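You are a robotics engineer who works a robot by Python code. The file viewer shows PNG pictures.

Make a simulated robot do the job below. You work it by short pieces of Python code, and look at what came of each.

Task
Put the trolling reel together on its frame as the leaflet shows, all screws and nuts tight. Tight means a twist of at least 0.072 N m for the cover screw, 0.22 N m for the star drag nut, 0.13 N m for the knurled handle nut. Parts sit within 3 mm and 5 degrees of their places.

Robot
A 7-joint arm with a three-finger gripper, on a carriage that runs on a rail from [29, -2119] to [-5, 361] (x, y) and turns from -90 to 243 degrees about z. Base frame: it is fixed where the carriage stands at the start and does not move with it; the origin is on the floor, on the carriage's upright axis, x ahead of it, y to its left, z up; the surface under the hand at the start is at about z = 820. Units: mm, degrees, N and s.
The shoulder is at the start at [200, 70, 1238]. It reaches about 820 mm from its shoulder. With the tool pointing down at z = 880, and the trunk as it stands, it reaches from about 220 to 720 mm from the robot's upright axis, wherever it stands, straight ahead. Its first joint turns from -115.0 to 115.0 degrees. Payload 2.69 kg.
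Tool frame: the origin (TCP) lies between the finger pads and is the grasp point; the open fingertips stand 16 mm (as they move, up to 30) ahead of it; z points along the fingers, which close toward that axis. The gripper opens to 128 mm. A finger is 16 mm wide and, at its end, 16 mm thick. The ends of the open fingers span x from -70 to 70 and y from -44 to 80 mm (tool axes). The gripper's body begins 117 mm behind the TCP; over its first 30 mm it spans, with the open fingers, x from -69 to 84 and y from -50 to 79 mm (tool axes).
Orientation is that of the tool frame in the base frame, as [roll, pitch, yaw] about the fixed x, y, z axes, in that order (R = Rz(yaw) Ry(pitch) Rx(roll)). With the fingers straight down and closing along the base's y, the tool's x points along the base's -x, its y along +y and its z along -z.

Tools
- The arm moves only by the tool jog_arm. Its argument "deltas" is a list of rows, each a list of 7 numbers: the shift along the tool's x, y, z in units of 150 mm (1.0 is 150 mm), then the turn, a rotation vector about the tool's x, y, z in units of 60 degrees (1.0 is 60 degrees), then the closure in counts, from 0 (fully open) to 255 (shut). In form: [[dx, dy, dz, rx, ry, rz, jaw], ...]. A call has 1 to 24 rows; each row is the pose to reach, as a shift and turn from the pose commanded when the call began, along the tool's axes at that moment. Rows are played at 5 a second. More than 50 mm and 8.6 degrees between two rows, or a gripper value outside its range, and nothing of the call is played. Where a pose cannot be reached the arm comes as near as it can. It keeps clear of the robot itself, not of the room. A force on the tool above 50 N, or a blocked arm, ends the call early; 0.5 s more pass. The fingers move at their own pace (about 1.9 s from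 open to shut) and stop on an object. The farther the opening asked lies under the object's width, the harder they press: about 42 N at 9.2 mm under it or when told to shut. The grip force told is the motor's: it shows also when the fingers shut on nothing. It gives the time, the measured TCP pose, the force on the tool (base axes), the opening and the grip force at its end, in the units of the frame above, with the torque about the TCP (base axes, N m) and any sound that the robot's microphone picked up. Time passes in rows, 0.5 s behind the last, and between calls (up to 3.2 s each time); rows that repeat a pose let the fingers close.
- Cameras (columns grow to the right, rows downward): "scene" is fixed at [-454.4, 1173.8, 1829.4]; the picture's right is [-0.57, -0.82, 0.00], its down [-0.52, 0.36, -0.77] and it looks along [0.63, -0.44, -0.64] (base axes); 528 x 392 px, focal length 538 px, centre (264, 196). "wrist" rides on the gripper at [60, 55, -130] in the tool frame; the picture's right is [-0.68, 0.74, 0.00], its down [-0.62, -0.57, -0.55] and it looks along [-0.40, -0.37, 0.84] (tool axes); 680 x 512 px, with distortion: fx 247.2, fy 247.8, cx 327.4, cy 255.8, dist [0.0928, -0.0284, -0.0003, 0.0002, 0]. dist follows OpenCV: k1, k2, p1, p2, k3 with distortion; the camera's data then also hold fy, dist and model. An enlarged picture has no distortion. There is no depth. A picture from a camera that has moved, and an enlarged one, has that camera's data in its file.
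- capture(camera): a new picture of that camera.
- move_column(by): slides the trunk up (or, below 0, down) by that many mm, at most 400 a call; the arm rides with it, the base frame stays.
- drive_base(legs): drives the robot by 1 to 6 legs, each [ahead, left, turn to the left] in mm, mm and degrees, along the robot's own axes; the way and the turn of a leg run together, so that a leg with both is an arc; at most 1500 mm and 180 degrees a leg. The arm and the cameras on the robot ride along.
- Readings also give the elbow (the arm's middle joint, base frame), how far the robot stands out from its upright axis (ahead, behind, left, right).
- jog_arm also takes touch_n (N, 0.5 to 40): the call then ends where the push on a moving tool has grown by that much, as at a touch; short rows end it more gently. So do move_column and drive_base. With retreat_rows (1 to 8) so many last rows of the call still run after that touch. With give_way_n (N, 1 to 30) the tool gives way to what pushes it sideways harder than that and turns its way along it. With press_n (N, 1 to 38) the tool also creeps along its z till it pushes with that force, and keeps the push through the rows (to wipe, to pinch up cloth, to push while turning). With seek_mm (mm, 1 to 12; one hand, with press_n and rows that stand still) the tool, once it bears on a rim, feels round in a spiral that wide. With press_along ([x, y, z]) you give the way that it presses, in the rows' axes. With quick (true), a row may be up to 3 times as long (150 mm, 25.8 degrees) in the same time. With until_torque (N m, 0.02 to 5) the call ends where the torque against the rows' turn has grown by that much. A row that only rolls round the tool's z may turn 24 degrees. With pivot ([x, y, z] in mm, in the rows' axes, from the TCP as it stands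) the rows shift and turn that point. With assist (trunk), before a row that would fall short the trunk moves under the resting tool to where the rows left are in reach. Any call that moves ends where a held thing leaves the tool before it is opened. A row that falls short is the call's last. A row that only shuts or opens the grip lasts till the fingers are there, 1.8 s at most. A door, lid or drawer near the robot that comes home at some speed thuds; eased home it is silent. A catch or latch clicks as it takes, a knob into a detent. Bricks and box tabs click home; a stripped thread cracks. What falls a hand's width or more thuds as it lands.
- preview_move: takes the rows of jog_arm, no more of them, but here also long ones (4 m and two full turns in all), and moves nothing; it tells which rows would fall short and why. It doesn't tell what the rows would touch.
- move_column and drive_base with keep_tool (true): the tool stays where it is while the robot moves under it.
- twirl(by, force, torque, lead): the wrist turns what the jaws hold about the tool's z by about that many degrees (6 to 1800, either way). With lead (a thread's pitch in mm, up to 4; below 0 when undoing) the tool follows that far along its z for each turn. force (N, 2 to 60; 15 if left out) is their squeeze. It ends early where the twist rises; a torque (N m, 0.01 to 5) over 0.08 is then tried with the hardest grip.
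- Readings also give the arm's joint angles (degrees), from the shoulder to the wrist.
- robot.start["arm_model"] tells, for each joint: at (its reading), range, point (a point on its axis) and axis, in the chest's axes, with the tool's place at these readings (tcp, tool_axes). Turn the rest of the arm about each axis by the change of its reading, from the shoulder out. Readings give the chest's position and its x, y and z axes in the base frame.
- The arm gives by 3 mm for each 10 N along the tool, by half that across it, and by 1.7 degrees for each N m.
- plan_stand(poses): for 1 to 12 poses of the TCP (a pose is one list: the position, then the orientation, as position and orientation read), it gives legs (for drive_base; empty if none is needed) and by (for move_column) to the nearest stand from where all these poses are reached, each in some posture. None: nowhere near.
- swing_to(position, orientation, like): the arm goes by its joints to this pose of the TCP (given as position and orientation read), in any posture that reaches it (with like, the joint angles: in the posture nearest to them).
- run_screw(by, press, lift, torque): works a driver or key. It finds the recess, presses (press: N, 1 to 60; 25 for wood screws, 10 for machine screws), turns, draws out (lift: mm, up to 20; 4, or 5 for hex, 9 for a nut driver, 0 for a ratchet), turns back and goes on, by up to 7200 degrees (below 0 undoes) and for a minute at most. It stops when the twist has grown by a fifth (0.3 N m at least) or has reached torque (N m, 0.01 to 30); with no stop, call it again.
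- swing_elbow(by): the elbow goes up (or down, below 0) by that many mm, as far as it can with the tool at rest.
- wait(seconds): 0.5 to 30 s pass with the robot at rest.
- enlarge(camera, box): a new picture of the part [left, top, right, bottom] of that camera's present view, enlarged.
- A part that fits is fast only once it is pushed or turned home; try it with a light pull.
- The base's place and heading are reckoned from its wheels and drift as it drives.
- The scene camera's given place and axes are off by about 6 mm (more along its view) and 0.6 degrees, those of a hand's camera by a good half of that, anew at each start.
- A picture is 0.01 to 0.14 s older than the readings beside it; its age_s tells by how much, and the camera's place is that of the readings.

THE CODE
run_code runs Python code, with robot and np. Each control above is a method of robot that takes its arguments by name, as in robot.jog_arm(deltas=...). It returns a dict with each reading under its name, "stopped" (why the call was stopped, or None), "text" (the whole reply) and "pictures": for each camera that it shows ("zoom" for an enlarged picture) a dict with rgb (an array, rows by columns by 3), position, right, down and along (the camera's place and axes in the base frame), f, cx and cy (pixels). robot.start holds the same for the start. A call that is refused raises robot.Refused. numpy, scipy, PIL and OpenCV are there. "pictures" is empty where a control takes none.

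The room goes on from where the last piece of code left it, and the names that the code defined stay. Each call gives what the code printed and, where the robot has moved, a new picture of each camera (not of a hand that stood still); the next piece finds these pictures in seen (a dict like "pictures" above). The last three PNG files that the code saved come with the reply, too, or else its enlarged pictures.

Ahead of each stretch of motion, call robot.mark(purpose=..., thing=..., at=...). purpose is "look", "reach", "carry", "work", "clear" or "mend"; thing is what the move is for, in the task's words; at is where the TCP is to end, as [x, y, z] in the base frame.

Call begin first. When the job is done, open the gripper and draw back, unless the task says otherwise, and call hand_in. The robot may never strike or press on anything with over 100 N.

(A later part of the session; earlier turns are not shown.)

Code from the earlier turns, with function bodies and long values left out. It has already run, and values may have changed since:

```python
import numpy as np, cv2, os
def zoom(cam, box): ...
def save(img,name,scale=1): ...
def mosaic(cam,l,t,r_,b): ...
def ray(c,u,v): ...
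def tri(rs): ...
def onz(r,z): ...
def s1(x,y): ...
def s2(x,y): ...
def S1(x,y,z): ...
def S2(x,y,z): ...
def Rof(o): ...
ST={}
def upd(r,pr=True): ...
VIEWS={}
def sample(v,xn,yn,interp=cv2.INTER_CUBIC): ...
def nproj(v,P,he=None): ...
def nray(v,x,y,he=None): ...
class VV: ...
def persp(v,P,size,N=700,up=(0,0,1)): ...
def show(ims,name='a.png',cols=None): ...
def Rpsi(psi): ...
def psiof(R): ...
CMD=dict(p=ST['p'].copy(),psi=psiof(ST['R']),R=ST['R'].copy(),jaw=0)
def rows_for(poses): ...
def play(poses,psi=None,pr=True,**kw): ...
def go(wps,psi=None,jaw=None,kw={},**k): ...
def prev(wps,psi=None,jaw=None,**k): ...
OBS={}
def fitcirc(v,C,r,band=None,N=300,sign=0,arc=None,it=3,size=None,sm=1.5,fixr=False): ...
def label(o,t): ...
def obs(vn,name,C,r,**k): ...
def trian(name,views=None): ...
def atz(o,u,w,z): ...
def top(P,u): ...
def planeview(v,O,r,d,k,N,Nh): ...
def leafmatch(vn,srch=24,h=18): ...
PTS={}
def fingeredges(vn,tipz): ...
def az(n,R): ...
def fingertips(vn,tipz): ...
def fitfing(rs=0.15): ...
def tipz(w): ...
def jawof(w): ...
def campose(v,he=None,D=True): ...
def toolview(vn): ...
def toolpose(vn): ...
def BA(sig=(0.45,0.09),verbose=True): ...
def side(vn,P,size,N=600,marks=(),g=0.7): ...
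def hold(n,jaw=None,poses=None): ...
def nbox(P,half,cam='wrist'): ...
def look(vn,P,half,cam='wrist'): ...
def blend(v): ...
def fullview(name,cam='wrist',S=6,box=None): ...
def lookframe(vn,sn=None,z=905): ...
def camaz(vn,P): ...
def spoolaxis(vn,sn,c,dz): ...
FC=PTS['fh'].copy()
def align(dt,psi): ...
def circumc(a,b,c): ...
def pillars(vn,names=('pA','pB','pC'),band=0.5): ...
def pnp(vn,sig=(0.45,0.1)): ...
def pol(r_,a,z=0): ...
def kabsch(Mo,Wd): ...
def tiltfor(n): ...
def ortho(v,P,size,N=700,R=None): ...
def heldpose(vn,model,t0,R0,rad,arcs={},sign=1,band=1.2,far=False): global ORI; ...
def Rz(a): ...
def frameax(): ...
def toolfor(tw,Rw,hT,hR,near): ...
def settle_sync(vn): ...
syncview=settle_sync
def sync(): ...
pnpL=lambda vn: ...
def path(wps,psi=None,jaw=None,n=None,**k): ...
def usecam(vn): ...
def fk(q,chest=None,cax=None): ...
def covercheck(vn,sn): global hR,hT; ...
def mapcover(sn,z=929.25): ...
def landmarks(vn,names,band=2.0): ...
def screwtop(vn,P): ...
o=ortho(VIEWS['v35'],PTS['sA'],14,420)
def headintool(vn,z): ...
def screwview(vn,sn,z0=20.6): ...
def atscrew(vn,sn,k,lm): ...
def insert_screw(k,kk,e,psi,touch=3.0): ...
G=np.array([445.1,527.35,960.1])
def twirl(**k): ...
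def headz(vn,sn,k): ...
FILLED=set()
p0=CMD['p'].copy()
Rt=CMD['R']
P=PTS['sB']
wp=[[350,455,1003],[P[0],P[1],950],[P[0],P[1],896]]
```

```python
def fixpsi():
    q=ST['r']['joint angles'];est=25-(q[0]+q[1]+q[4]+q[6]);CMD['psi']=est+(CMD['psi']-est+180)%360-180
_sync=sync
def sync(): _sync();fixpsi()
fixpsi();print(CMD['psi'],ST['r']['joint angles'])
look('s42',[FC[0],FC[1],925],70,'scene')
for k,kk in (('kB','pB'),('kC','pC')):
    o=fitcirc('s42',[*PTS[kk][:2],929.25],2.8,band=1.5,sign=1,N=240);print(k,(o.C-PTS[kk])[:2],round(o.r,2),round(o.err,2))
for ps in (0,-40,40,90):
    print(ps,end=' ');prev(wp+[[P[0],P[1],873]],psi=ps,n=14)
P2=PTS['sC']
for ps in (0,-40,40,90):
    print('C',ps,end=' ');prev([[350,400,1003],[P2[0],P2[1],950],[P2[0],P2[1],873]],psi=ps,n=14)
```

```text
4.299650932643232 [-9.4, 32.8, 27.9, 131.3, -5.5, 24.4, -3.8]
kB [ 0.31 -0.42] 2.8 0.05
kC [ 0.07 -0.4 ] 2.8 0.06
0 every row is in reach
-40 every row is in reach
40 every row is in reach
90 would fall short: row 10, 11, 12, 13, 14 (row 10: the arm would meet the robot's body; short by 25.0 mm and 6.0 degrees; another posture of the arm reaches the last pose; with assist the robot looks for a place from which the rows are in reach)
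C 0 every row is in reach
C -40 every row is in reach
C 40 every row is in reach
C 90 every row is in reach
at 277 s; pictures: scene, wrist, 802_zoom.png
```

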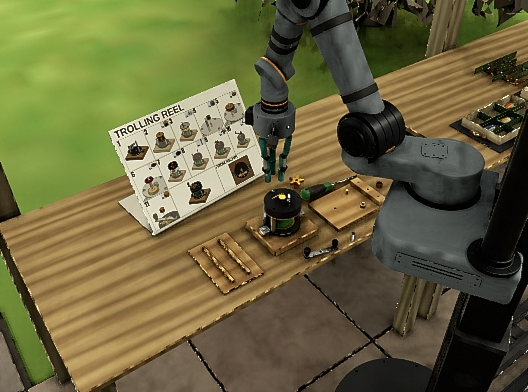

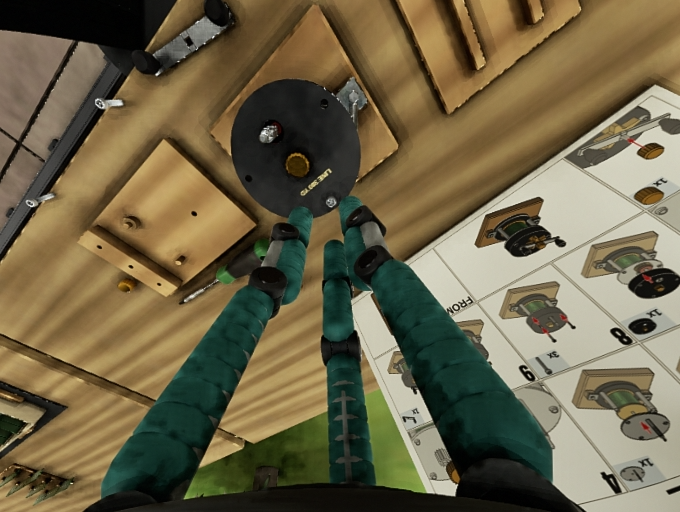

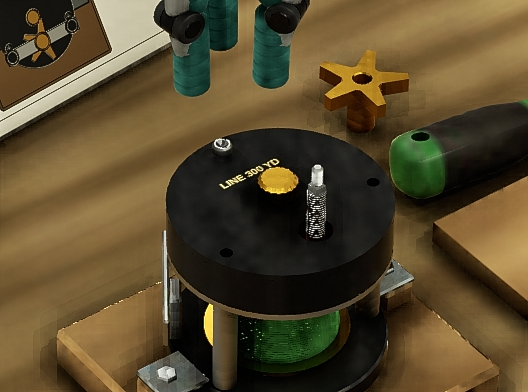

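```python
_go=go
def go(wps,psi=None,jaw=None,kw={},**k):
    if np.ndim(wps)==1: wps=[wps]
    poses,psi=path(wps,psi,jaw,**k);t=robot.preview_move(deltas=rows_for(poses))['text']
    if 'every row is in reach' not in t: raise Exception(t)
    return play(poses,psi,**kw)
PTS['kB'][:2]=PTS['pB'][:2]+[0.25,-0.42];PTS['kC'][:2]=PTS['pC'][:2]+[0.08,-0.41]
r=go(wp,psi=-35,jaw=jawof(24),n=14,rnd=45,ease=0.95)
look('v43',P,18);look('s43',P+[0,0,10],35,'scene')
landmarks('v43',['h1','h2','h3','kB','star']);pnp('v43');print(toolpose('v43')[0],r['trunk travel left (down, up)'])
o=ortho(VIEWS['v43'],P,14,420);o.circ(o.P,3.3,n=24);o.draw(o.P)
show([o,side('s43',P+[0,0,10],70,600)])
```

```text
time_s: 280.3 | position: [262.1, 397.5, 898.2] | orientation: [180.0, 0.0, 144.9] | wrist_force: [-0.2, 0.4, 1.0] | torque: [0.0, 0.01, -0.03] | gripper_width: 23.7 | grasp_force: 0.1 | joint angles: [-42.0, 112.9, 48.9, 144.3, 3.8, -15.3, -1.4] | joints allow a turn about the tool's z of: [170.0, -340.0]
  cmd [262.51 396.36 896.  ] -35 meas-cmd [-0.41  1.14  2.2 ] [ 0.  -0.  -0.1] stopped: None
v43 h1 rejected [0.5  0.58] 3.53 | v43 h2 ok [0.33 0.44] 2.69 | v43 h3 rejected [0.42 0.47] 2.6 | v43 star ok [0.76 0.34] 5.01 | 
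pnp v43 [-0.06  0.06 -0.03] [-0.   -0.17 -0.09] res mm [ 0.    0.01 -0.01 -0.01]
[261.69 396.98 898.23] [-868.0, 122.0]
at 280 s; pictures: scene, wrist, a.png
```

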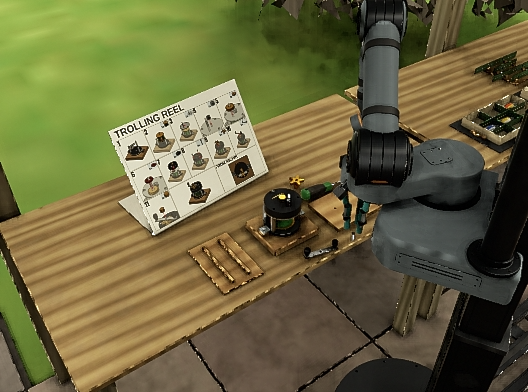

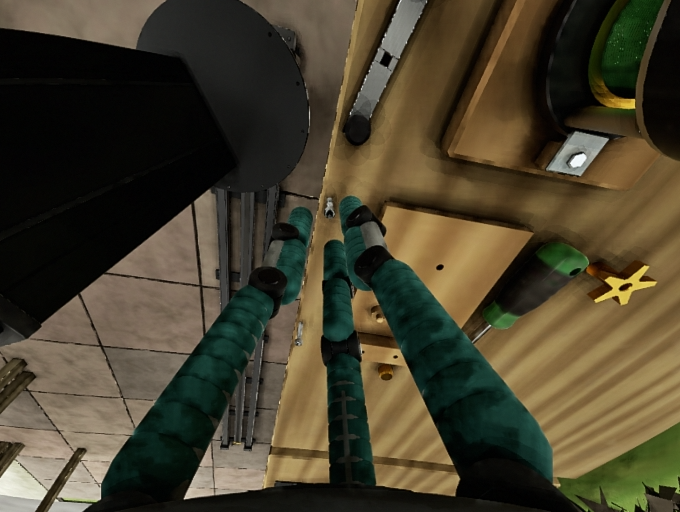

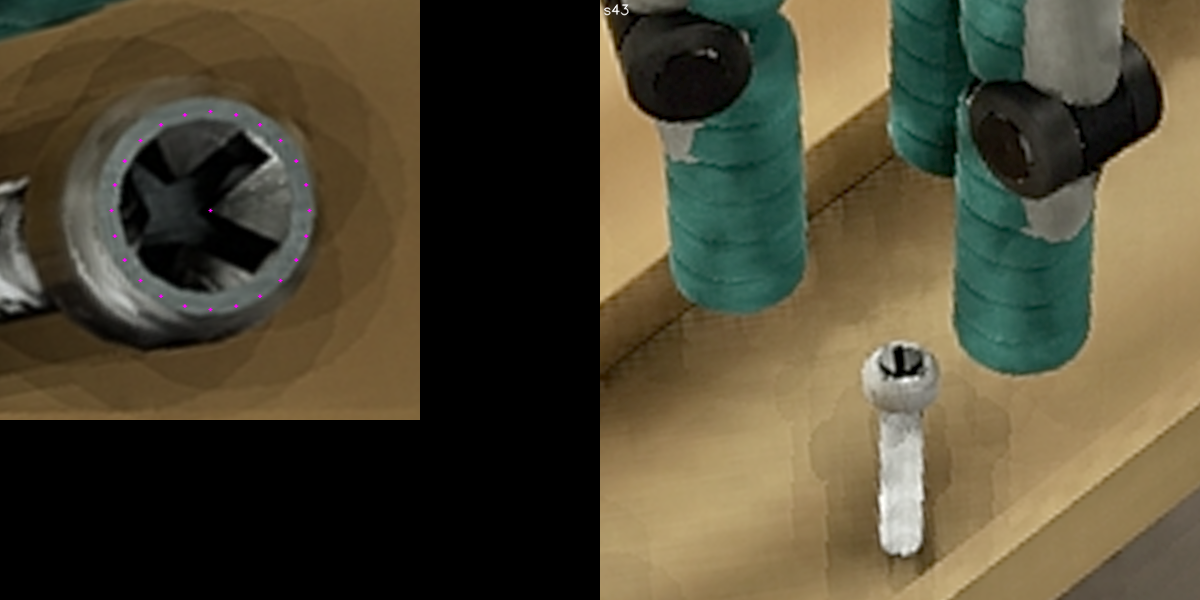

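```python
PTS['sB']=o.w(205,206);syncview('v43')
G=np.array([*PTS['sB'][:2],872.6])
poses,psi=path([G+[0,0,10],G],psi=-35,jaw=jawof(19),n=5,ease=0.8)
r=play(poses+hold(1,poses=poses),psi)
look('v44',PTS['sB'],14);landmarks('v44',['h1','h2','h3','star']);pnp('v44');p,R=toolpose('v44');print(p,p[:2]-PTS['sB'][:2])
o=headintool('v44',p[2]-850.3);show([o])
```

```text
view tool [261.69 396.98 898.23] - cmd [-0.82  0.62  2.23] - meas [-0.41 -0.52  0.03] tilt [-0.05  0.08] psi -35.19
time_s: 282.2 | position: [261.6, 396.9, 872.4] | orientation: [180.0, 0.0, 144.8] | wrist_force: [0.6, 1.4, -0.2] | torque: [-0.01, 0.02, 0.0] | gripper_width: 19.4 | grasp_force: 0.1 | joint angles: [-45.5, 115.2, 55.2, 139.7, 4.4, -17.1, 0.2] | joints allow a turn about the tool's z of: [170.0, -340.0]
  cmd [262.65 396.53 872.6 ] -35 meas-cmd [-1.05  0.37 -0.2 ] [ 0.  -0.  -0.2] stopped: None
v44 h1 rejected [-0.7  -0.31] 3.4 | v44 h2 ok [ 0.42 -1.73] 2.72 | v44 h3 ok [ 0.02 -1.5 ] 2.71 | v44 star rejected [ 0.88 -0.51] 4.12 | 
pnp v44 [0.07 0.08 0.06] [ 0.39 -0.01 -0.4 ] res mm [-0.04 -0.04  0.05  0.03]
[261.87 396.87 871.66] [-0.78  0.34]
at 282 s; pictures: scene, wrist, a.png
```

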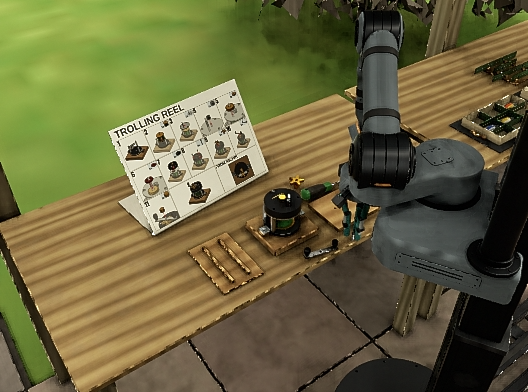

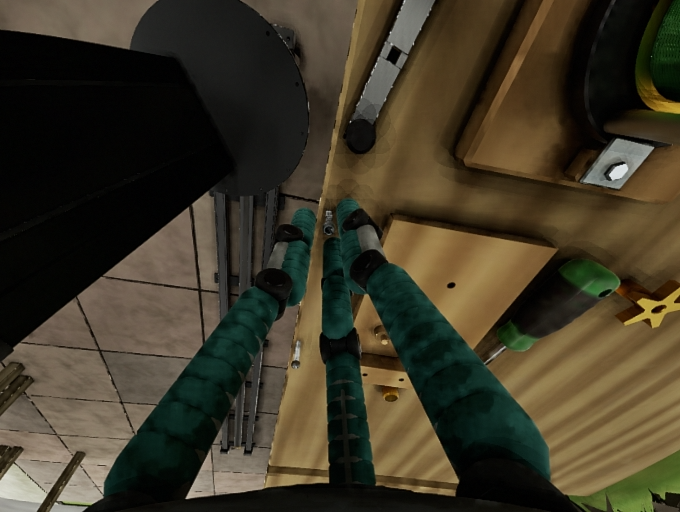

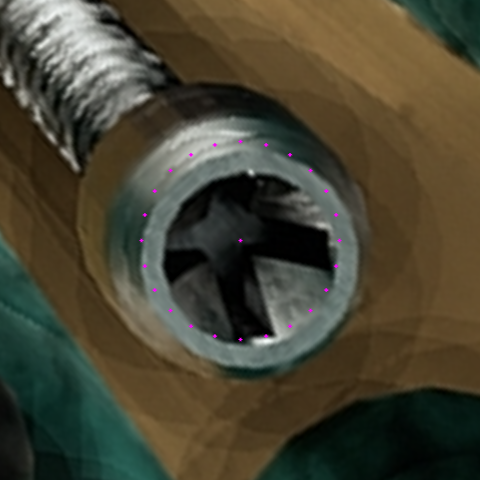

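```python
syncview('v44')
G=CMD['p']+CMD['R']@[-0.63,-0.25,0];G[2]=872.5;Rt=CMD['R']
r=play([(G,Rt,CMD['jaw'])]*2+[(G,Rt,255)]*3)
assert 7<r['gripper_width']<10
K=PTS['kC'];robot.mark(purpose='carry',thing='cover screw',at=[K[0],K[1],959.5])
T=np.array([K[0],K[1],987.0])
wp=[G+[0,0,40],[290,440,1000],[345,555,1012],[T[0],T[1],1012],T]
r=go(wp,psi=-85,n=15,rnd=35,ease=0.95,rot_win=(0.15,0.85))
def atscrew(vn,sn,k,lm,z0=22.2):
    K=PTS[k];look(vn,K+[0,0,15],24);look(sn,K+[0,0,20],30,'scene');landmarks(vn,lm);pnp(vn);p,R=toolpose(vn);print(p,'axis at hole level',(p+R@[0,0,z0+30.2]-K))
    ims=screwview(vn,sn,z0);ims[1].circ(K,2.85,(255,255,0),n=24)
    q=(K-p)@R;ims[0].circ(q,2.85,(255,255,0),n=24)
    print('pred tip px',ims[0].pix([0,0,z0+30.2]),ims[1].pix(p+R@[0,0,z0+30.2]),'hole px',ims[0].pix(q),ims[1].pix(K));return ims
ims=atscrew('v45','s45','kC',['kB','star','h1','h2','h3']);show(ims)
```

```text
view tool [261.87 396.87 871.66] - cmd [-0.78  0.34 -0.94] - meas [ 0.27 -0.03 -0.74] tilt [0.04 0.09] psi -35.17
time_s: 284.0 | position: [262.5, 395.9, 871.2] | orientation: [180.0, 0.0, 144.8] | wrist_force: [0.3, 0.5, -0.4] | mean force: [0.07, -0.08, -0.07] | torque: [0.0, -0.02, 0.01] | gripper_width: 9.2 | grasp_force: 41.9 | joint angles: [-45.4, 115.2, 54.9, 139.8, 4.3, -16.9, 0.2] | joints allow a turn about the tool's z of: [170.0, -340.0]
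  cmd [262.24 396.3  872.5 ] -35.2 meas-cmd [ 0.26 -0.4  -1.3 ] [-0.04 -0.09 -0.03] stopped: None
time_s: 287.5 | position: [388.1, 564.4, 986.0] | orientation: [179.9, 0.1, 95.3] | wrist_force: [0.6, 0.3, 0.4] | torque: [0.01, 0.0, 0.0] | gripper_width: 9.2 | grasp_force: 42.0 | joint angles: [-56.1, 83.2, 36.0, 117.8, -7.9, 30.2, 80.7] | joints allow a turn about the tool's z of: [90.0, -260.0]
  cmd [387.71 566.35 987.  ] -85 meas-cmd [ 0.39 -1.95 -1.  ] [-0.09 -0.11  0.3 ] stopped: None
v45 kB rejected [ 0.24 -0.39] 2.81 | v45 star rejected [-0.46 -0.05] 5.03 | v45 h1 ok [0.   0.48] 2.64 | v45 h2 rejected [-0.85 -2.03] 2.83 | v45 h3 rejected [ 0.58 -0.12] 1.97 | 
pnp v45 [-0.03 -0.    0.  ] [-0.    0.01  0.05] res mm [0. 0.]
[387.87 564.38 986.29] axis at hole level [ 0.29 -2.11  4.64]
pred tip px [300.   375.94] [300.12 445.86] hole px [319.01 416.26] [279.29 506.41]
at 288 s; pictures: scene, wrist, a.png
```

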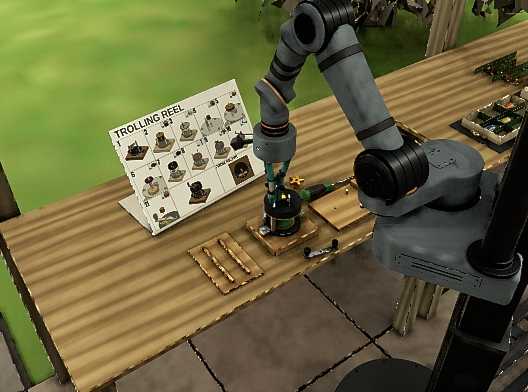

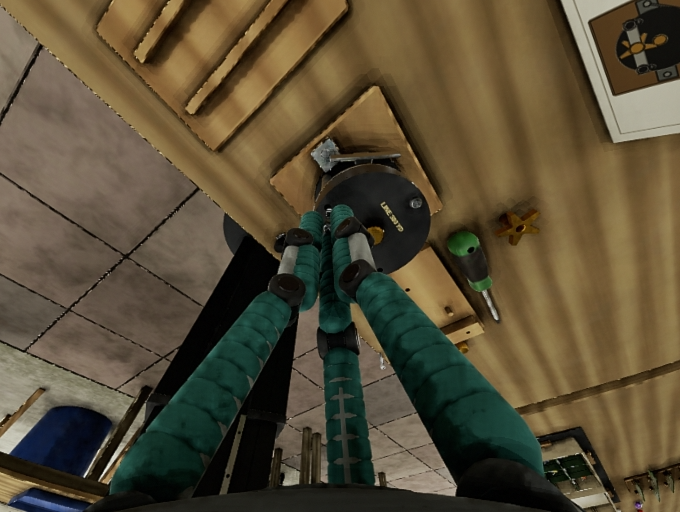

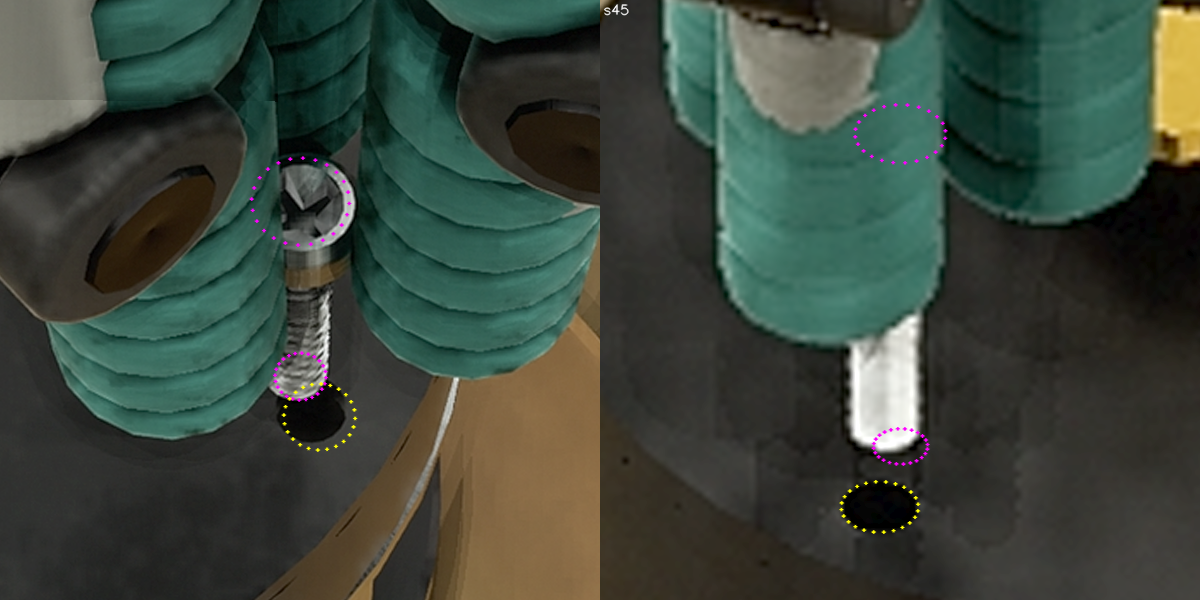

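```python
def tiperr(vn,sn,k,wt,wh,st,sh):
    K=PTS[k];A_=[];b_=[]
    for v_,d,sc in ((vn,wt-wh,12.7),(sn,st-sh,13.64)):
        a=np.radians(camaz(v_,K)+180);A_.append([np.sin(a),-np.cos(a)]);b_.append(d/sc)
    e=np.linalg.solve(A_,b_);print('tip - hole',e);return e
OBS[('v45','kC')]=ims[0].n(310,409);pnp('v45',(0.7,0.1));syncview('v45')
e=tiperr('v45','s45','kC',296,310,285,279.5)
def insert_screw(k,kk,e,psi,L=52.4,touch=3.0):
    K=PTS[k];p,R=CMD['p'],CMD['R']
    tip=np.array([K[0]+e[0],K[1]+e[1],p[2]-L]);tt=R.T@(tip-p);print('tip in tool',tt)
    Rt=Rpsi(psi);poses=[];z0=p[2]-L
    for z in [z0-0.7,z0*0.5+930.2*0.5,930,928.5,926.5,923.5,920,916.5,913.5,911.5,910,908.6,907.2,906,905,904]:
        a=np.clip((928-z)/15,0,1)*0.8+0.2;aim=(1-a)*K[:2]+a*PTS[kk][:2]
        poses.append((np.r_[aim,z]-Rt@tt,Rt,CMD['jaw']))
    return play(poses,psi,touch_n=touch)
r=insert_screw('kC','pC',e,-85)
ims=atscrew('v46','s46','kC',['kB','star','h1']);show(ims)
```

```text
pnp v45 [-0.09 -0.01  0.03] [-0.18  1.24  0.29] res mm [ 0.01  0.01 -0.01 -0.01]
view tool [387.74 565.45 986.59] - cmd [ 0.02 -0.9  -0.41] - meas [-0.36  1.05  0.59] tilt [-0.21 -0.16] psi -84.7
tip - hole [ 0.65 -0.97]
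tip in tool [ 0.08  0.49 52.4 ]
time_s: 291.1 | position: [387.2, 566.0, 958.9] | orientation: [179.9, -0.2, 94.9] | wrist_force: [2.3, -2.1, -0.3] | torque: [0.0, 0.0, 0.01] | gripper_width: 8.3 | grasp_force: 41.3 | joint angles: [-56.6, 83.7, 41.0, 117.5, -5.8, 24.7, 81.9] | joints allow a turn about the tool's z of: [90.0, -260.0] | stopped in row 15: the force on the tool changed by as much as was asked; the commanded pose now lies on the row's line, as far along as the tool got
  cmd [387.2 566.  958.9] -85.1 meas-cmd [0. 0. 0.] [0. 0. 0.] stopped: stopped in row 15: the force on the tool changed by as much as was asked; the commanded pose now lies on the row's line, as far along as the tool got
v46 kB rejected [-0.81 -1.32] 2.08 | v46 star rejected [-0.35  0.36] 4.3 | v46 h1 ok [ 0.08 -0.07] 2.66 | 
pnp v46 [ 0.    0.   -0.01] [-0.01 -0.01 -0.01] res mm [-0.  0.]
[387.22 566.01 958.73] axis at hole level [ -0.42  -0.17 -22.92]
pred tip px [300.   375.94] [299.32 444.41] hole px [296.96 253.98] [294.03 208.35]
at 291 s; pictures: scene, wrist, a.png
```

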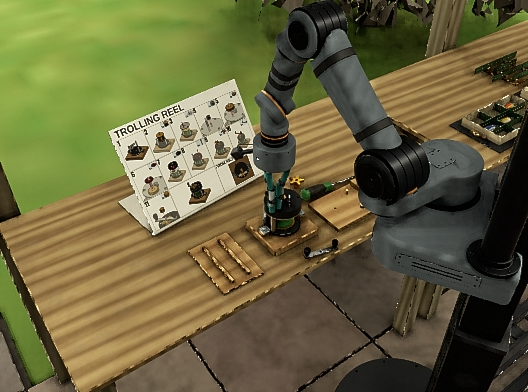

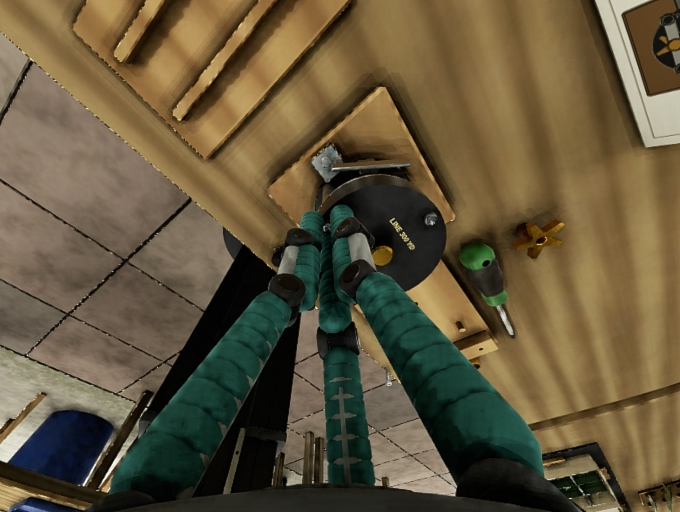

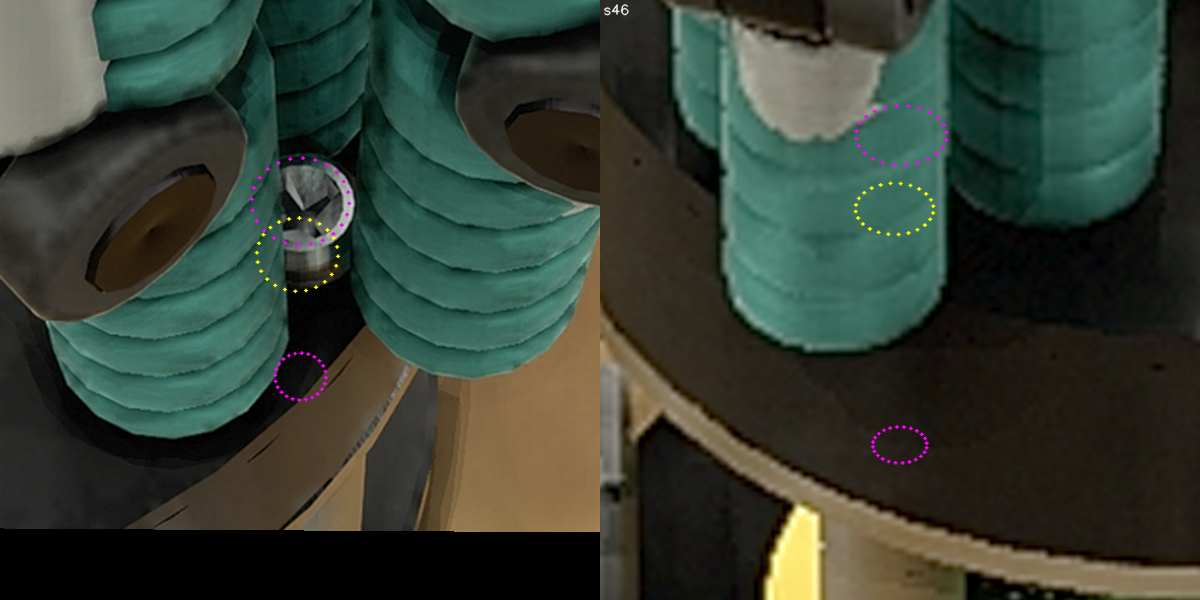

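```python
robot.mark(purpose='work',thing='cover screw',at=[387.6,566.6,957.2])
G=CMD['p']+[0.4,-0.1,-0.1]
r=play([(G,CMD['R'],255)]*2)
r=twirl(by=1800,force=25,lead=0.35,torque=0.11)
show(headz('v47','s47','kC'))
```

```text
time_s: 291.6 | position: [387.2, 566.0, 958.9] | orientation: [179.8, -0.2, 94.9] | wrist_force: [1.4, -2.0, 0.8] | torque: [0.0, 0.02, 0.01] | gripper_width: 8.5 | grasp_force: 42.0 | joint angles: [-56.6, 83.8, 41.0, 117.5, -5.8, 24.7, 81.9] | joints allow a turn about the tool's z of: [90.0, -260.0]
  cmd [387.6 565.9 958.8] -85.1 meas-cmd [-0.4  0.1  0.1] [ 0.01 -0.1  -0.  ] stopped: None
time_s: 358.2 | position: [388.5, 566.0, 958.8] | orientation: [-179.6, -0.2, 23.9] | wrist_force: [-0.3, -0.7, 0.4] | mean force: [0.02, -0.02, -0.69] | torque: [-0.02, -0.01, -0.02] | gripper_width: 14.5 | grasp_force: 0.1 | joint angles: [-39.3, 64.3, 37.1, 129.9, -2.2, 15.0, 156.3] | fingers rolled: 1150.0 | strokes: 7
v47 kB ok [ 0.95 -0.51] 2.84 | 
pnp v47 [ 0.    0.02 -0.04] [-0.79  0.48  0.09] res mm [-0.01  0.02]
tool [387.42 566.5  958.93] [-0.22 -0.26]
at 358 s; pictures: scene, wrist, a.png
```

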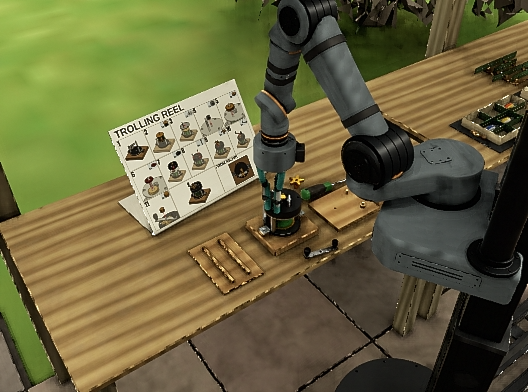

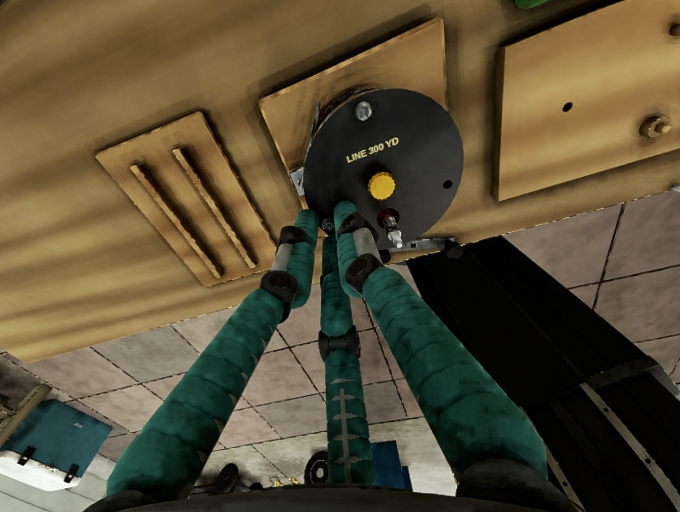

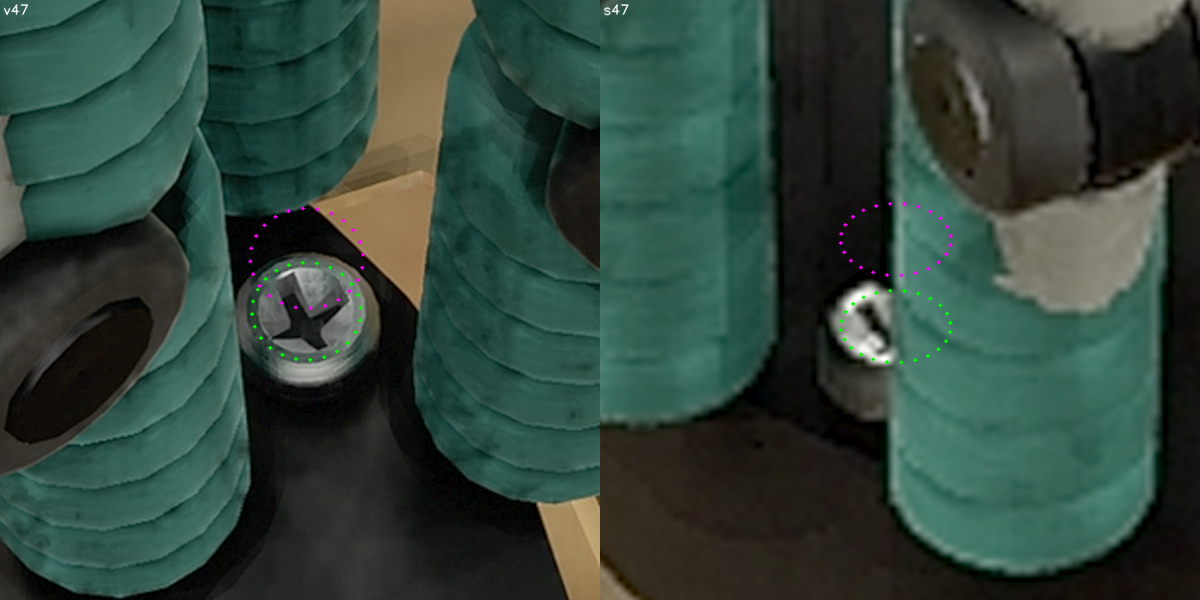

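```python
print(ST['r']['text'][-200:])
syncview('v47')
G=np.array([*PTS['pC'][:2],957.7])
r=play([(G,CMD['R'],CMD['jaw'])])
r=twirl(by=900,force=25,lead=0.5,torque=0.11)
show(headz('v48','s48','kC'))
```

```text
2, 30.4]
stands out: [519.0, 1440.0, 261.0, 2393.0]
chest position: [-5.0, 357.8, 1249.1]
chest axes: [[0.8611, 0.5084, 0.0], [-0.5084, 0.8611, 0.0], [0.0, 0.0, 1.0]]
fingers rolled: 1150.0
strokes: 7
view tool [387.42 566.5  958.93] - cmd [-1.08  0.5   0.13] - meas [-1.08  0.5   0.13] tilt [ 0.42 -0.02] psi -156.13
time_s: 358.6 | position: [388.0, 567.5, 958.6] | orientation: [-179.6, -0.2, 23.9] | wrist_force: [0.1, 0.5, 0.2] | torque: [0.02, -0.02, 0.01] | gripper_width: 14.5 | grasp_force: 0.1 | joint angles: [-39.4, 64.2, 37.4, 129.6, -2.2, 14.9, 156.5] | joints allow a turn about the tool's z of: [20.0, -350.0]
  cmd [387.63 566.76 957.7 ] -156.1 meas-cmd [0.37 0.74 0.9 ] [ 0.03 -0.    0.03] stopped: None
time_s: 390.9 | position: [387.1, 565.7, 959.7] | orientation: [179.8, -0.6, 103.9] | wrist_force: [0.2, -0.6, -0.3] | mean force: [0.15, -0.16, -0.03] | torque: [0.03, -0.01, 0.02] | gripper_width: 14.5 | grasp_force: 0.1 | joint angles: [-26.9, 48.3, 35.2, 137.1, 2.7, 8.8, 78.3] | fingers rolled: 312.0 | strokes: 4 | stopped: the twist at the wrist rose to the torque asked for
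v48 kB rejected [0.34 0.41] 2.26 | v48 star rejected [ 0.   -1.01] 4.33 | v48 h1 rejected [0.67 0.97] 2.13 | 
Traceback (most recent call last):
  File "code95", line 7, in <module>
    show(headz('v48','s48','kC'))
         ~~~~~^^^^^^^^^^^^^^^^^^
  File "code86", line 10, in headz
    K=PTS[k];look(vn,K+[0,0,8],22);look(sn,K+[0,0,12],25,'scene');landmarks(vn,[a for a in ('kA','kB','kC','star','h1') if a!=k and a not in FILLED]);pnp(vn);p,R=toolpose(vn);print('tool',p,p[:2]-PTS['p'+k[1]][:2])
                                                                                                                                                      ~~~^^^^
  File "code35", line 17, in pnp
    s=least_squares(f,np.zeros(6),loss='soft_l1',f_scale=2,x_scale=[.001]*3+[1]*3);v['D']=s.x
  File "code35", line 15, in f
    c=c0+d[3:];R=Rot.from_rotvec(d[:3]).as_matrix()@R0;q=(P-c)@R;dt=d[3:]+np.cross(d[:3],v['p']-c0)
                                                          ~^~
ValueError: operands could not be broadcast together with shapes (0,) (3,)
at 391 s; pictures: scene, wrist, 885_zoom.png, 887_zoom.png, 889_zoom.png
```

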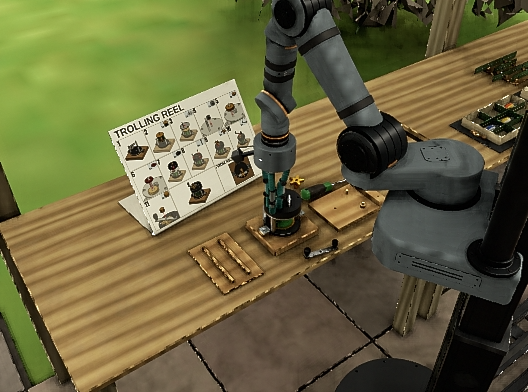

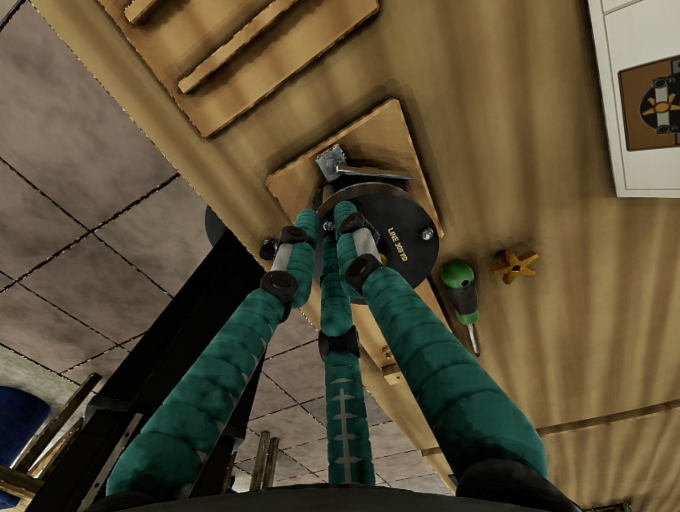

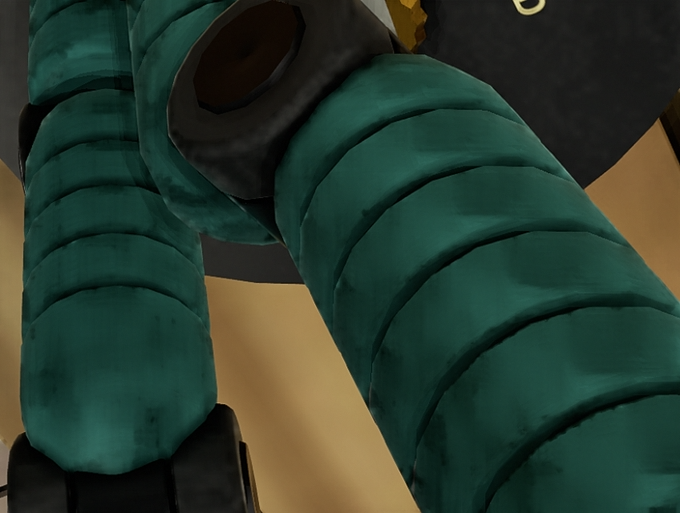

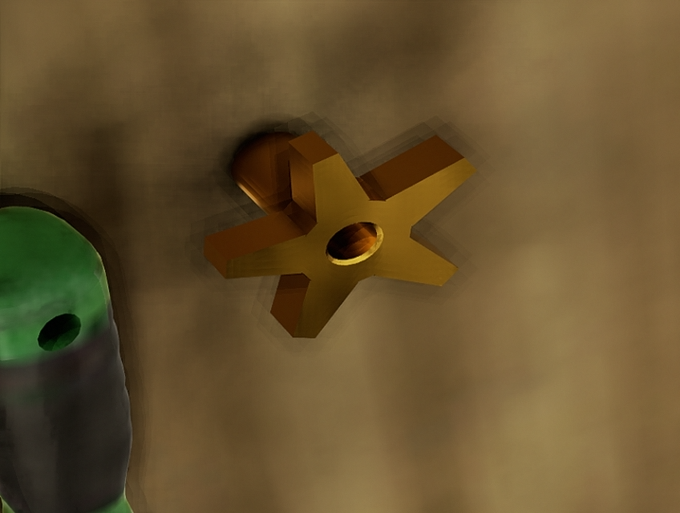

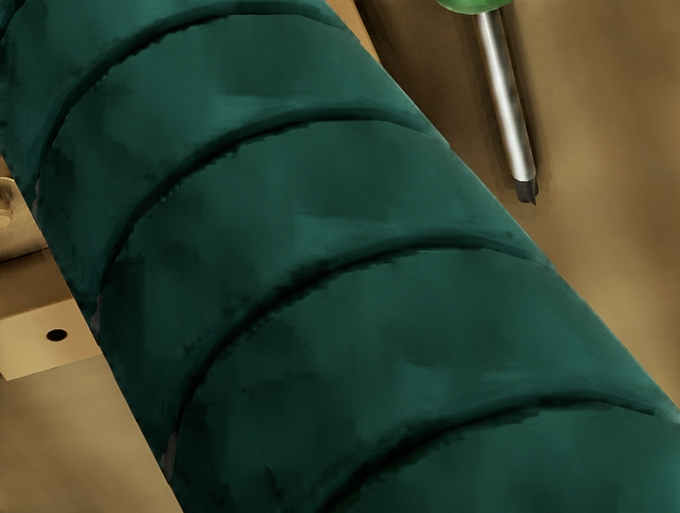

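```python
FILLED.add('kC')
_pnp=pnp
def pnp(vn,sig=(0.45,0.1)):
    if any(a==vn and b in PTS for a,b in OBS): _pnp(vn,sig)
    else: print('no landmarks',vn)
robot.mark(purpose='clear',thing='cover screw',at=[387.5,566.5,1004])
p0=CMD['p'].copy();Rt=CMD['R']
r=play([(p0+[0,0,dz],Rt,jawof(w_)) for dz,w_ in ((4,16),(18,20),(36,24),(47,24))],pr=False)
P=PTS['sC'];TILT=np.zeros(3)
robot.mark(purpose='reach',thing='cover screw',at=[P[0],P[1],872.5])
wp=[[355,480,1006],[P[0],P[1]+10,950],[P[0],P[1],896]]
r=go(wp,psi=-35,jaw=jawof(24),n=15,rnd=45,ease=0.95)
look('v49',P,18);look('s49',[FC[0],FC[1],925],70,'scene')
landmarks('v49',['h1','h2','h3','star']);pnp('v49');print(toolpose('v49')[0],r['trunk travel left (down, up)'])
o=ortho(VIEWS['v49'],P,14,420);o.circ(o.P,3.3,n=24);o.draw(o.P)
ims=[o]
for k in ('pA','pC'):
    q=side('s49',[*PTS[k][:2],931],24,420);q.circ([*PTS[k][:2],933.25],3.3,(0,255,0),n=24);q.circ([*PTS[k][:2],929.25],4.6,n=24);ims.append(q)
show(ims)
```

```text
time_s: 395.7 | position: [263.2, 237.0, 895.8] | orientation: [179.9, 0.1, 145.0] | wrist_force: [0.7, 0.3, -0.2] | torque: [0.03, 0.01, -0.01] | gripper_width: 23.7 | grasp_force: 0.0 | joint angles: [-21.0, 118.2, 50.2, 124.5, -0.3, 6.2, -34.4] | joints allow a turn about the tool's z of: [360.0, -300.0]
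  cmd [262.25 237.27 896.  ] -35 meas-cmd [ 0.95 -0.27 -0.2 ] [ 0.02 -0.14  0.  ] stopped: None
v49 h1 ok [-0.07 -1.02] 2.73 | v49 h2 ok [-0.05 -1.03] 2.73 | v49 h3 ok [-0.05 -1.04] 2.74 | 
pnp v49 [ 0.03 -0.02  0.03] [ 0.01  0.85 -0.08] res mm [ 0.01  0.02  0.   -0.01 -0.   -0.03]
[263.27 237.91 895.67] [-867.0, 123.0]
at 396 s; pictures: scene, wrist, a.png
```

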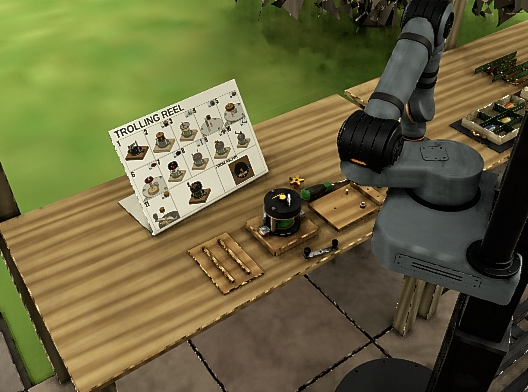

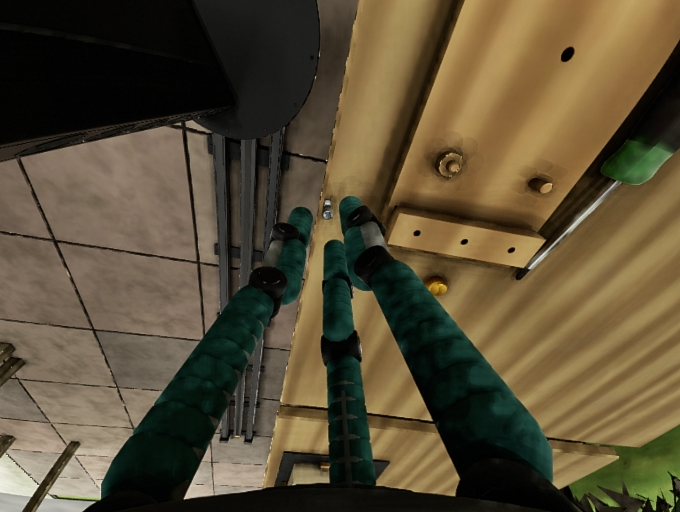

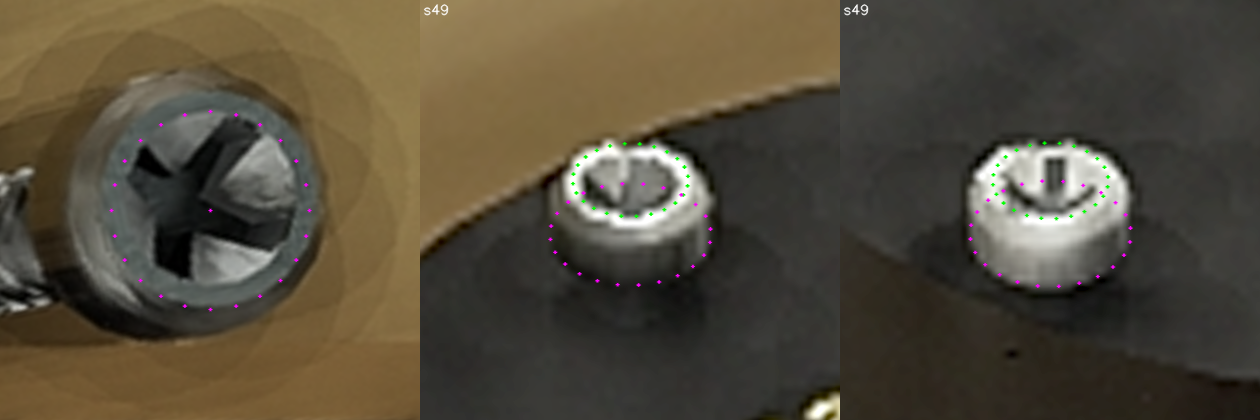

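```python
PTS['sC']=o.w(211,198);syncview('v49')
look('v49',[387,176,835],15)
G=np.array([*PTS['sC'][:2],872.4])
poses,psi=path([G+[0,0,10],G],psi=-35,jaw=jawof(19),n=5,ease=0.8)
r=play(poses+hold(1,poses=poses),psi)
look('v50',PTS['sC'],14);landmarks('v50',['h1','h2','h3']);pnp('v50');p,R=toolpose('v50');print(p,p[:2]-PTS['sC'][:2])
o=headintool('v50',p[2]-850.3);show([o])
```

```text
view tool [263.27 237.91 895.67] - cmd [ 1.02  0.64 -0.33] - meas [ 0.07  0.91 -0.13] tilt [ 0.05 -0.12] psi -34.98
time_s: 397.5 | position: [261.3, 238.0, 871.3] | orientation: [-179.9, 0.0, 145.1] | wrist_force: [-0.4, -0.1, -0.1] | torque: [0.0, 0.0, 0.0] | gripper_width: 18.8 | grasp_force: 0.3 | joint angles: [-21.0, 118.4, 55.2, 123.0, -2.3, 2.0, -30.6] | joints allow a turn about the tool's z of: [360.0, -300.0]
  cmd [262.65 237.24 872.4 ] -35 meas-cmd [-1.35  0.76 -1.1 ] [-0.08  0.06  0.1 ] stopped: None
v50 h1 ok [ 0.48 -0.23] 2.74 | v50 h2 ok [ 0.42 -0.3 ] 2.74 | v50 h3 ok [ 0.31 -0.34] 2.75 | 
pnp v50 [ 0.    0.01 -0.04] [-0.05  0.2  -0.29] res mm [-0.01  0.03 -0.01 -0.01  0.01 -0.02]
[261.29 237.97 871.12] [-1.36  0.73]
at 398 s; pictures: scene, wrist, a.png
```

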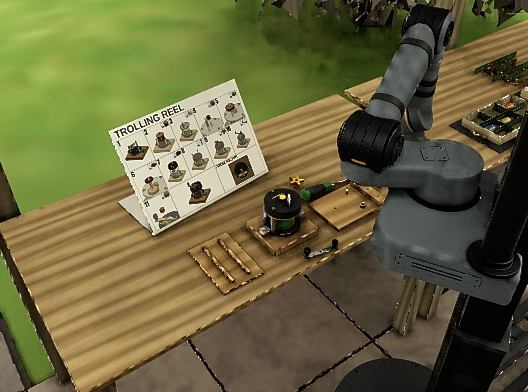

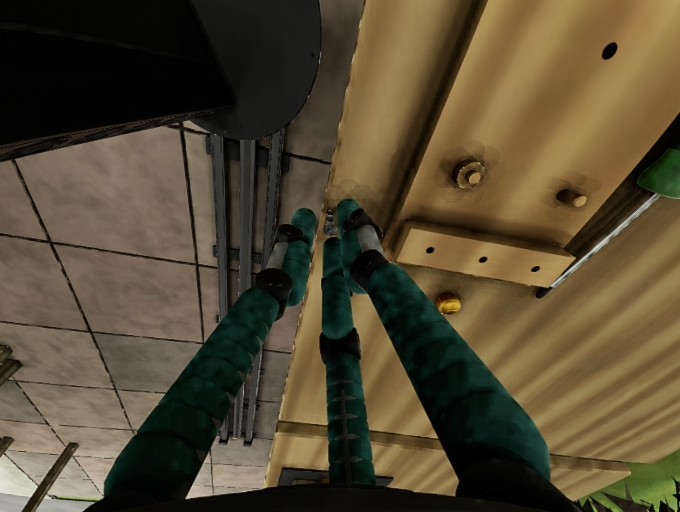

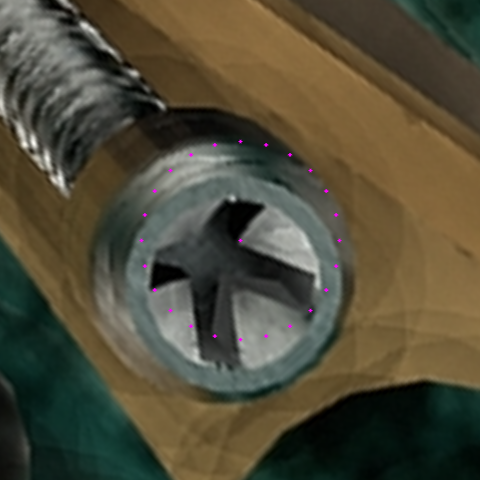

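```python
syncview('v50')
G=CMD['p']+CMD['R']@[-1.43,0.22,0];G[2]=872.4;Rt=CMD['R']
r=play([(G,Rt,CMD['jaw'])]*2+[(G,Rt,255)]*3)
assert 7<r['gripper_width']<10
K=PTS['kB'];robot.mark(purpose='carry',thing='cover screw',at=[K[0],K[1],959])
T=np.array([K[0],K[1],987.0])
wp=[G+[0,0,45],[350,400,1005],[T[0],T[1]-3,1010],T]
r=go(wp,psi=88,n=17,rnd=35,ease=0.95,rot_win=(0.12,0.92))
ims=atscrew('v51','s51','kB',['star','h1','h2','h3']);show(ims)
```

```text
view tool [261.29 237.97 871.12] - cmd [-1.36  0.73 -1.28] - meas [-0.01 -0.03 -0.18] tilt [-0.11  0.04] psi -34.92
time_s: 399.4 | position: [263.8, 236.2, 872.7] | orientation: [-179.9, 0.0, 145.1] | wrist_force: [-0.1, 0.4, 0.2] | mean force: [-0.06, -0.1, 0.11] | torque: [0.03, 0.02, -0.01] | gripper_width: 8.8 | grasp_force: 41.7 | joint angles: [-20.8, 117.9, 54.9, 122.8, -2.3, 2.6, -30.6] | joints allow a turn about the tool's z of: [360.0, -300.0]
  cmd [262.59 237.33 872.4 ] -34.9 meas-cmd [ 1.21 -1.13  0.3 ] [0.03 0.01 0.02] stopped: None
time_s: 403.7 | position: [390.1, 484.5, 987.7] | orientation: [179.8, 0.2, -92.2] | wrist_force: [0.8, -0.1, 0.7] | torque: [-0.01, 0.0, 0.0] | gripper_width: 8.8 | grasp_force: 41.8 | joint angles: [-42.2, 83.2, 33.6, 125.5, -5.9, 24.6, -104.7] | joints allow a turn about the tool's z of: [280.0, -70.0]
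  cmd [388.92 486.54 987.  ] 88 meas-cmd [ 1.18 -2.04  0.7 ] [ 0.21  0.19 -0.2 ] stopped: None
v51 star ok [ 0.3  -0.54] 5.01 | 
pnp v51 [0.05 0.03 0.03] [-0.01  0.18 -0.14] res mm [0.01 0.  ]
[390.07 484.77 987.38] axis at hole level [ 0.94 -1.55  5.73]
pred tip px [300.   375.94] [299.84 450.  ] hole px [278.63 398.78] [291.7  524.52]
at 404 s; pictures: scene, wrist, a.png
```

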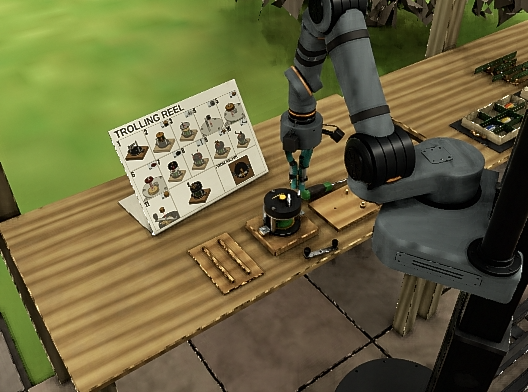

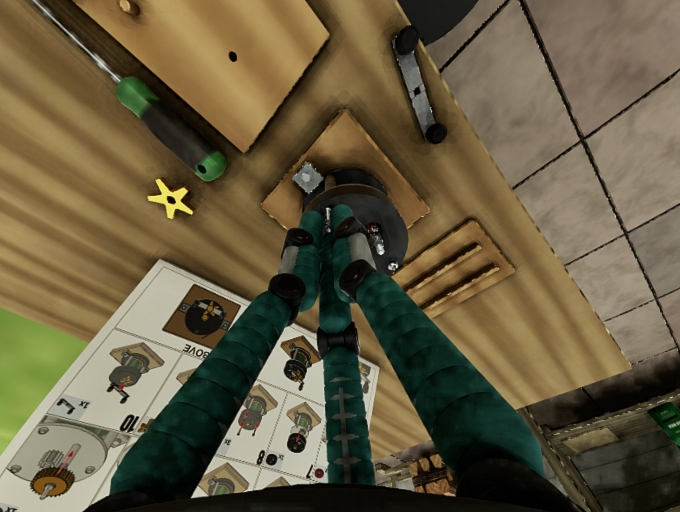

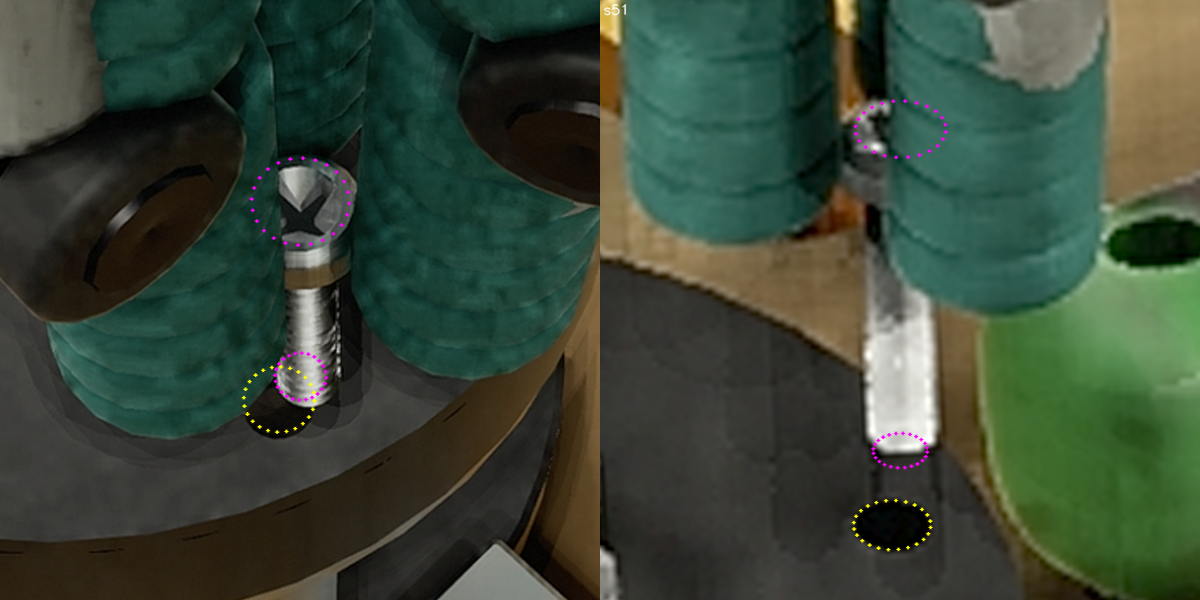

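```python
OBS[('v51','kB')]=ims[0].n(280,405);pnp('v51',(0.7,0.1));syncview('v51')
e=tiperr('v51','s51','kB',309,280,302,292)
r=insert_screw('kB','pB',e,88)
ims=atscrew('v52','s52','kB',['star']);show(ims)
```

```text
pnp v51 [ 0.02  0.07 -0.1 ] [0.25 0.77 0.13] res mm [ 0.   -0.02  0.    0.03]
view tool [390.34 485.18 987.58] - cmd [ 1.41 -1.36  0.58] - meas [ 0.24  0.68 -0.12] tilt [0.22 0.27] psi 87.66
tip - hole [ 1.28 -1.99]
tip in tool [ 0.82 -0.14 52.4 ]
time_s: 407.1 | position: [389.0, 487.3, 958.8] | orientation: [-179.9, -0.1, -91.8] | wrist_force: [0.4, 0.2, 0.0] | torque: [0.0, 0.03, 0.0] | gripper_width: 8.8 | grasp_force: 41.9 | joint angles: [-43.6, 84.1, 39.0, 125.7, -4.9, 17.6, -102.3] | joints allow a turn about the tool's z of: [270.0, -240.0] | stopped in row 14: the force on the tool changed by as much as was asked; the commanded pose now lies on the row's line, as far along as the tool got
  cmd [389.  487.3 958.8] 88.2 meas-cmd [0. 0. 0.] [0. 0. 0.] stopped: stopped in row 14: the force on the tool changed by as much as was asked; the commanded pose now lies on the row's line, as far along as the tool got
v52 star ok [ 0.15 -0.01] 5.0 | 
pnp v52 [ 0.    0.01 -0.01] [-0.04 -0.01 -0.04] res mm [ 0. -0.]
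[388.82 487.25 958.68] axis at hole level [ -0.03   0.59 -22.97]
pred tip px [300.   375.94] [300.16 446.94] hole px [307.04 253.01] [306.19 204.3 ]
at 407 s; pictures: scene, wrist, a.png
```

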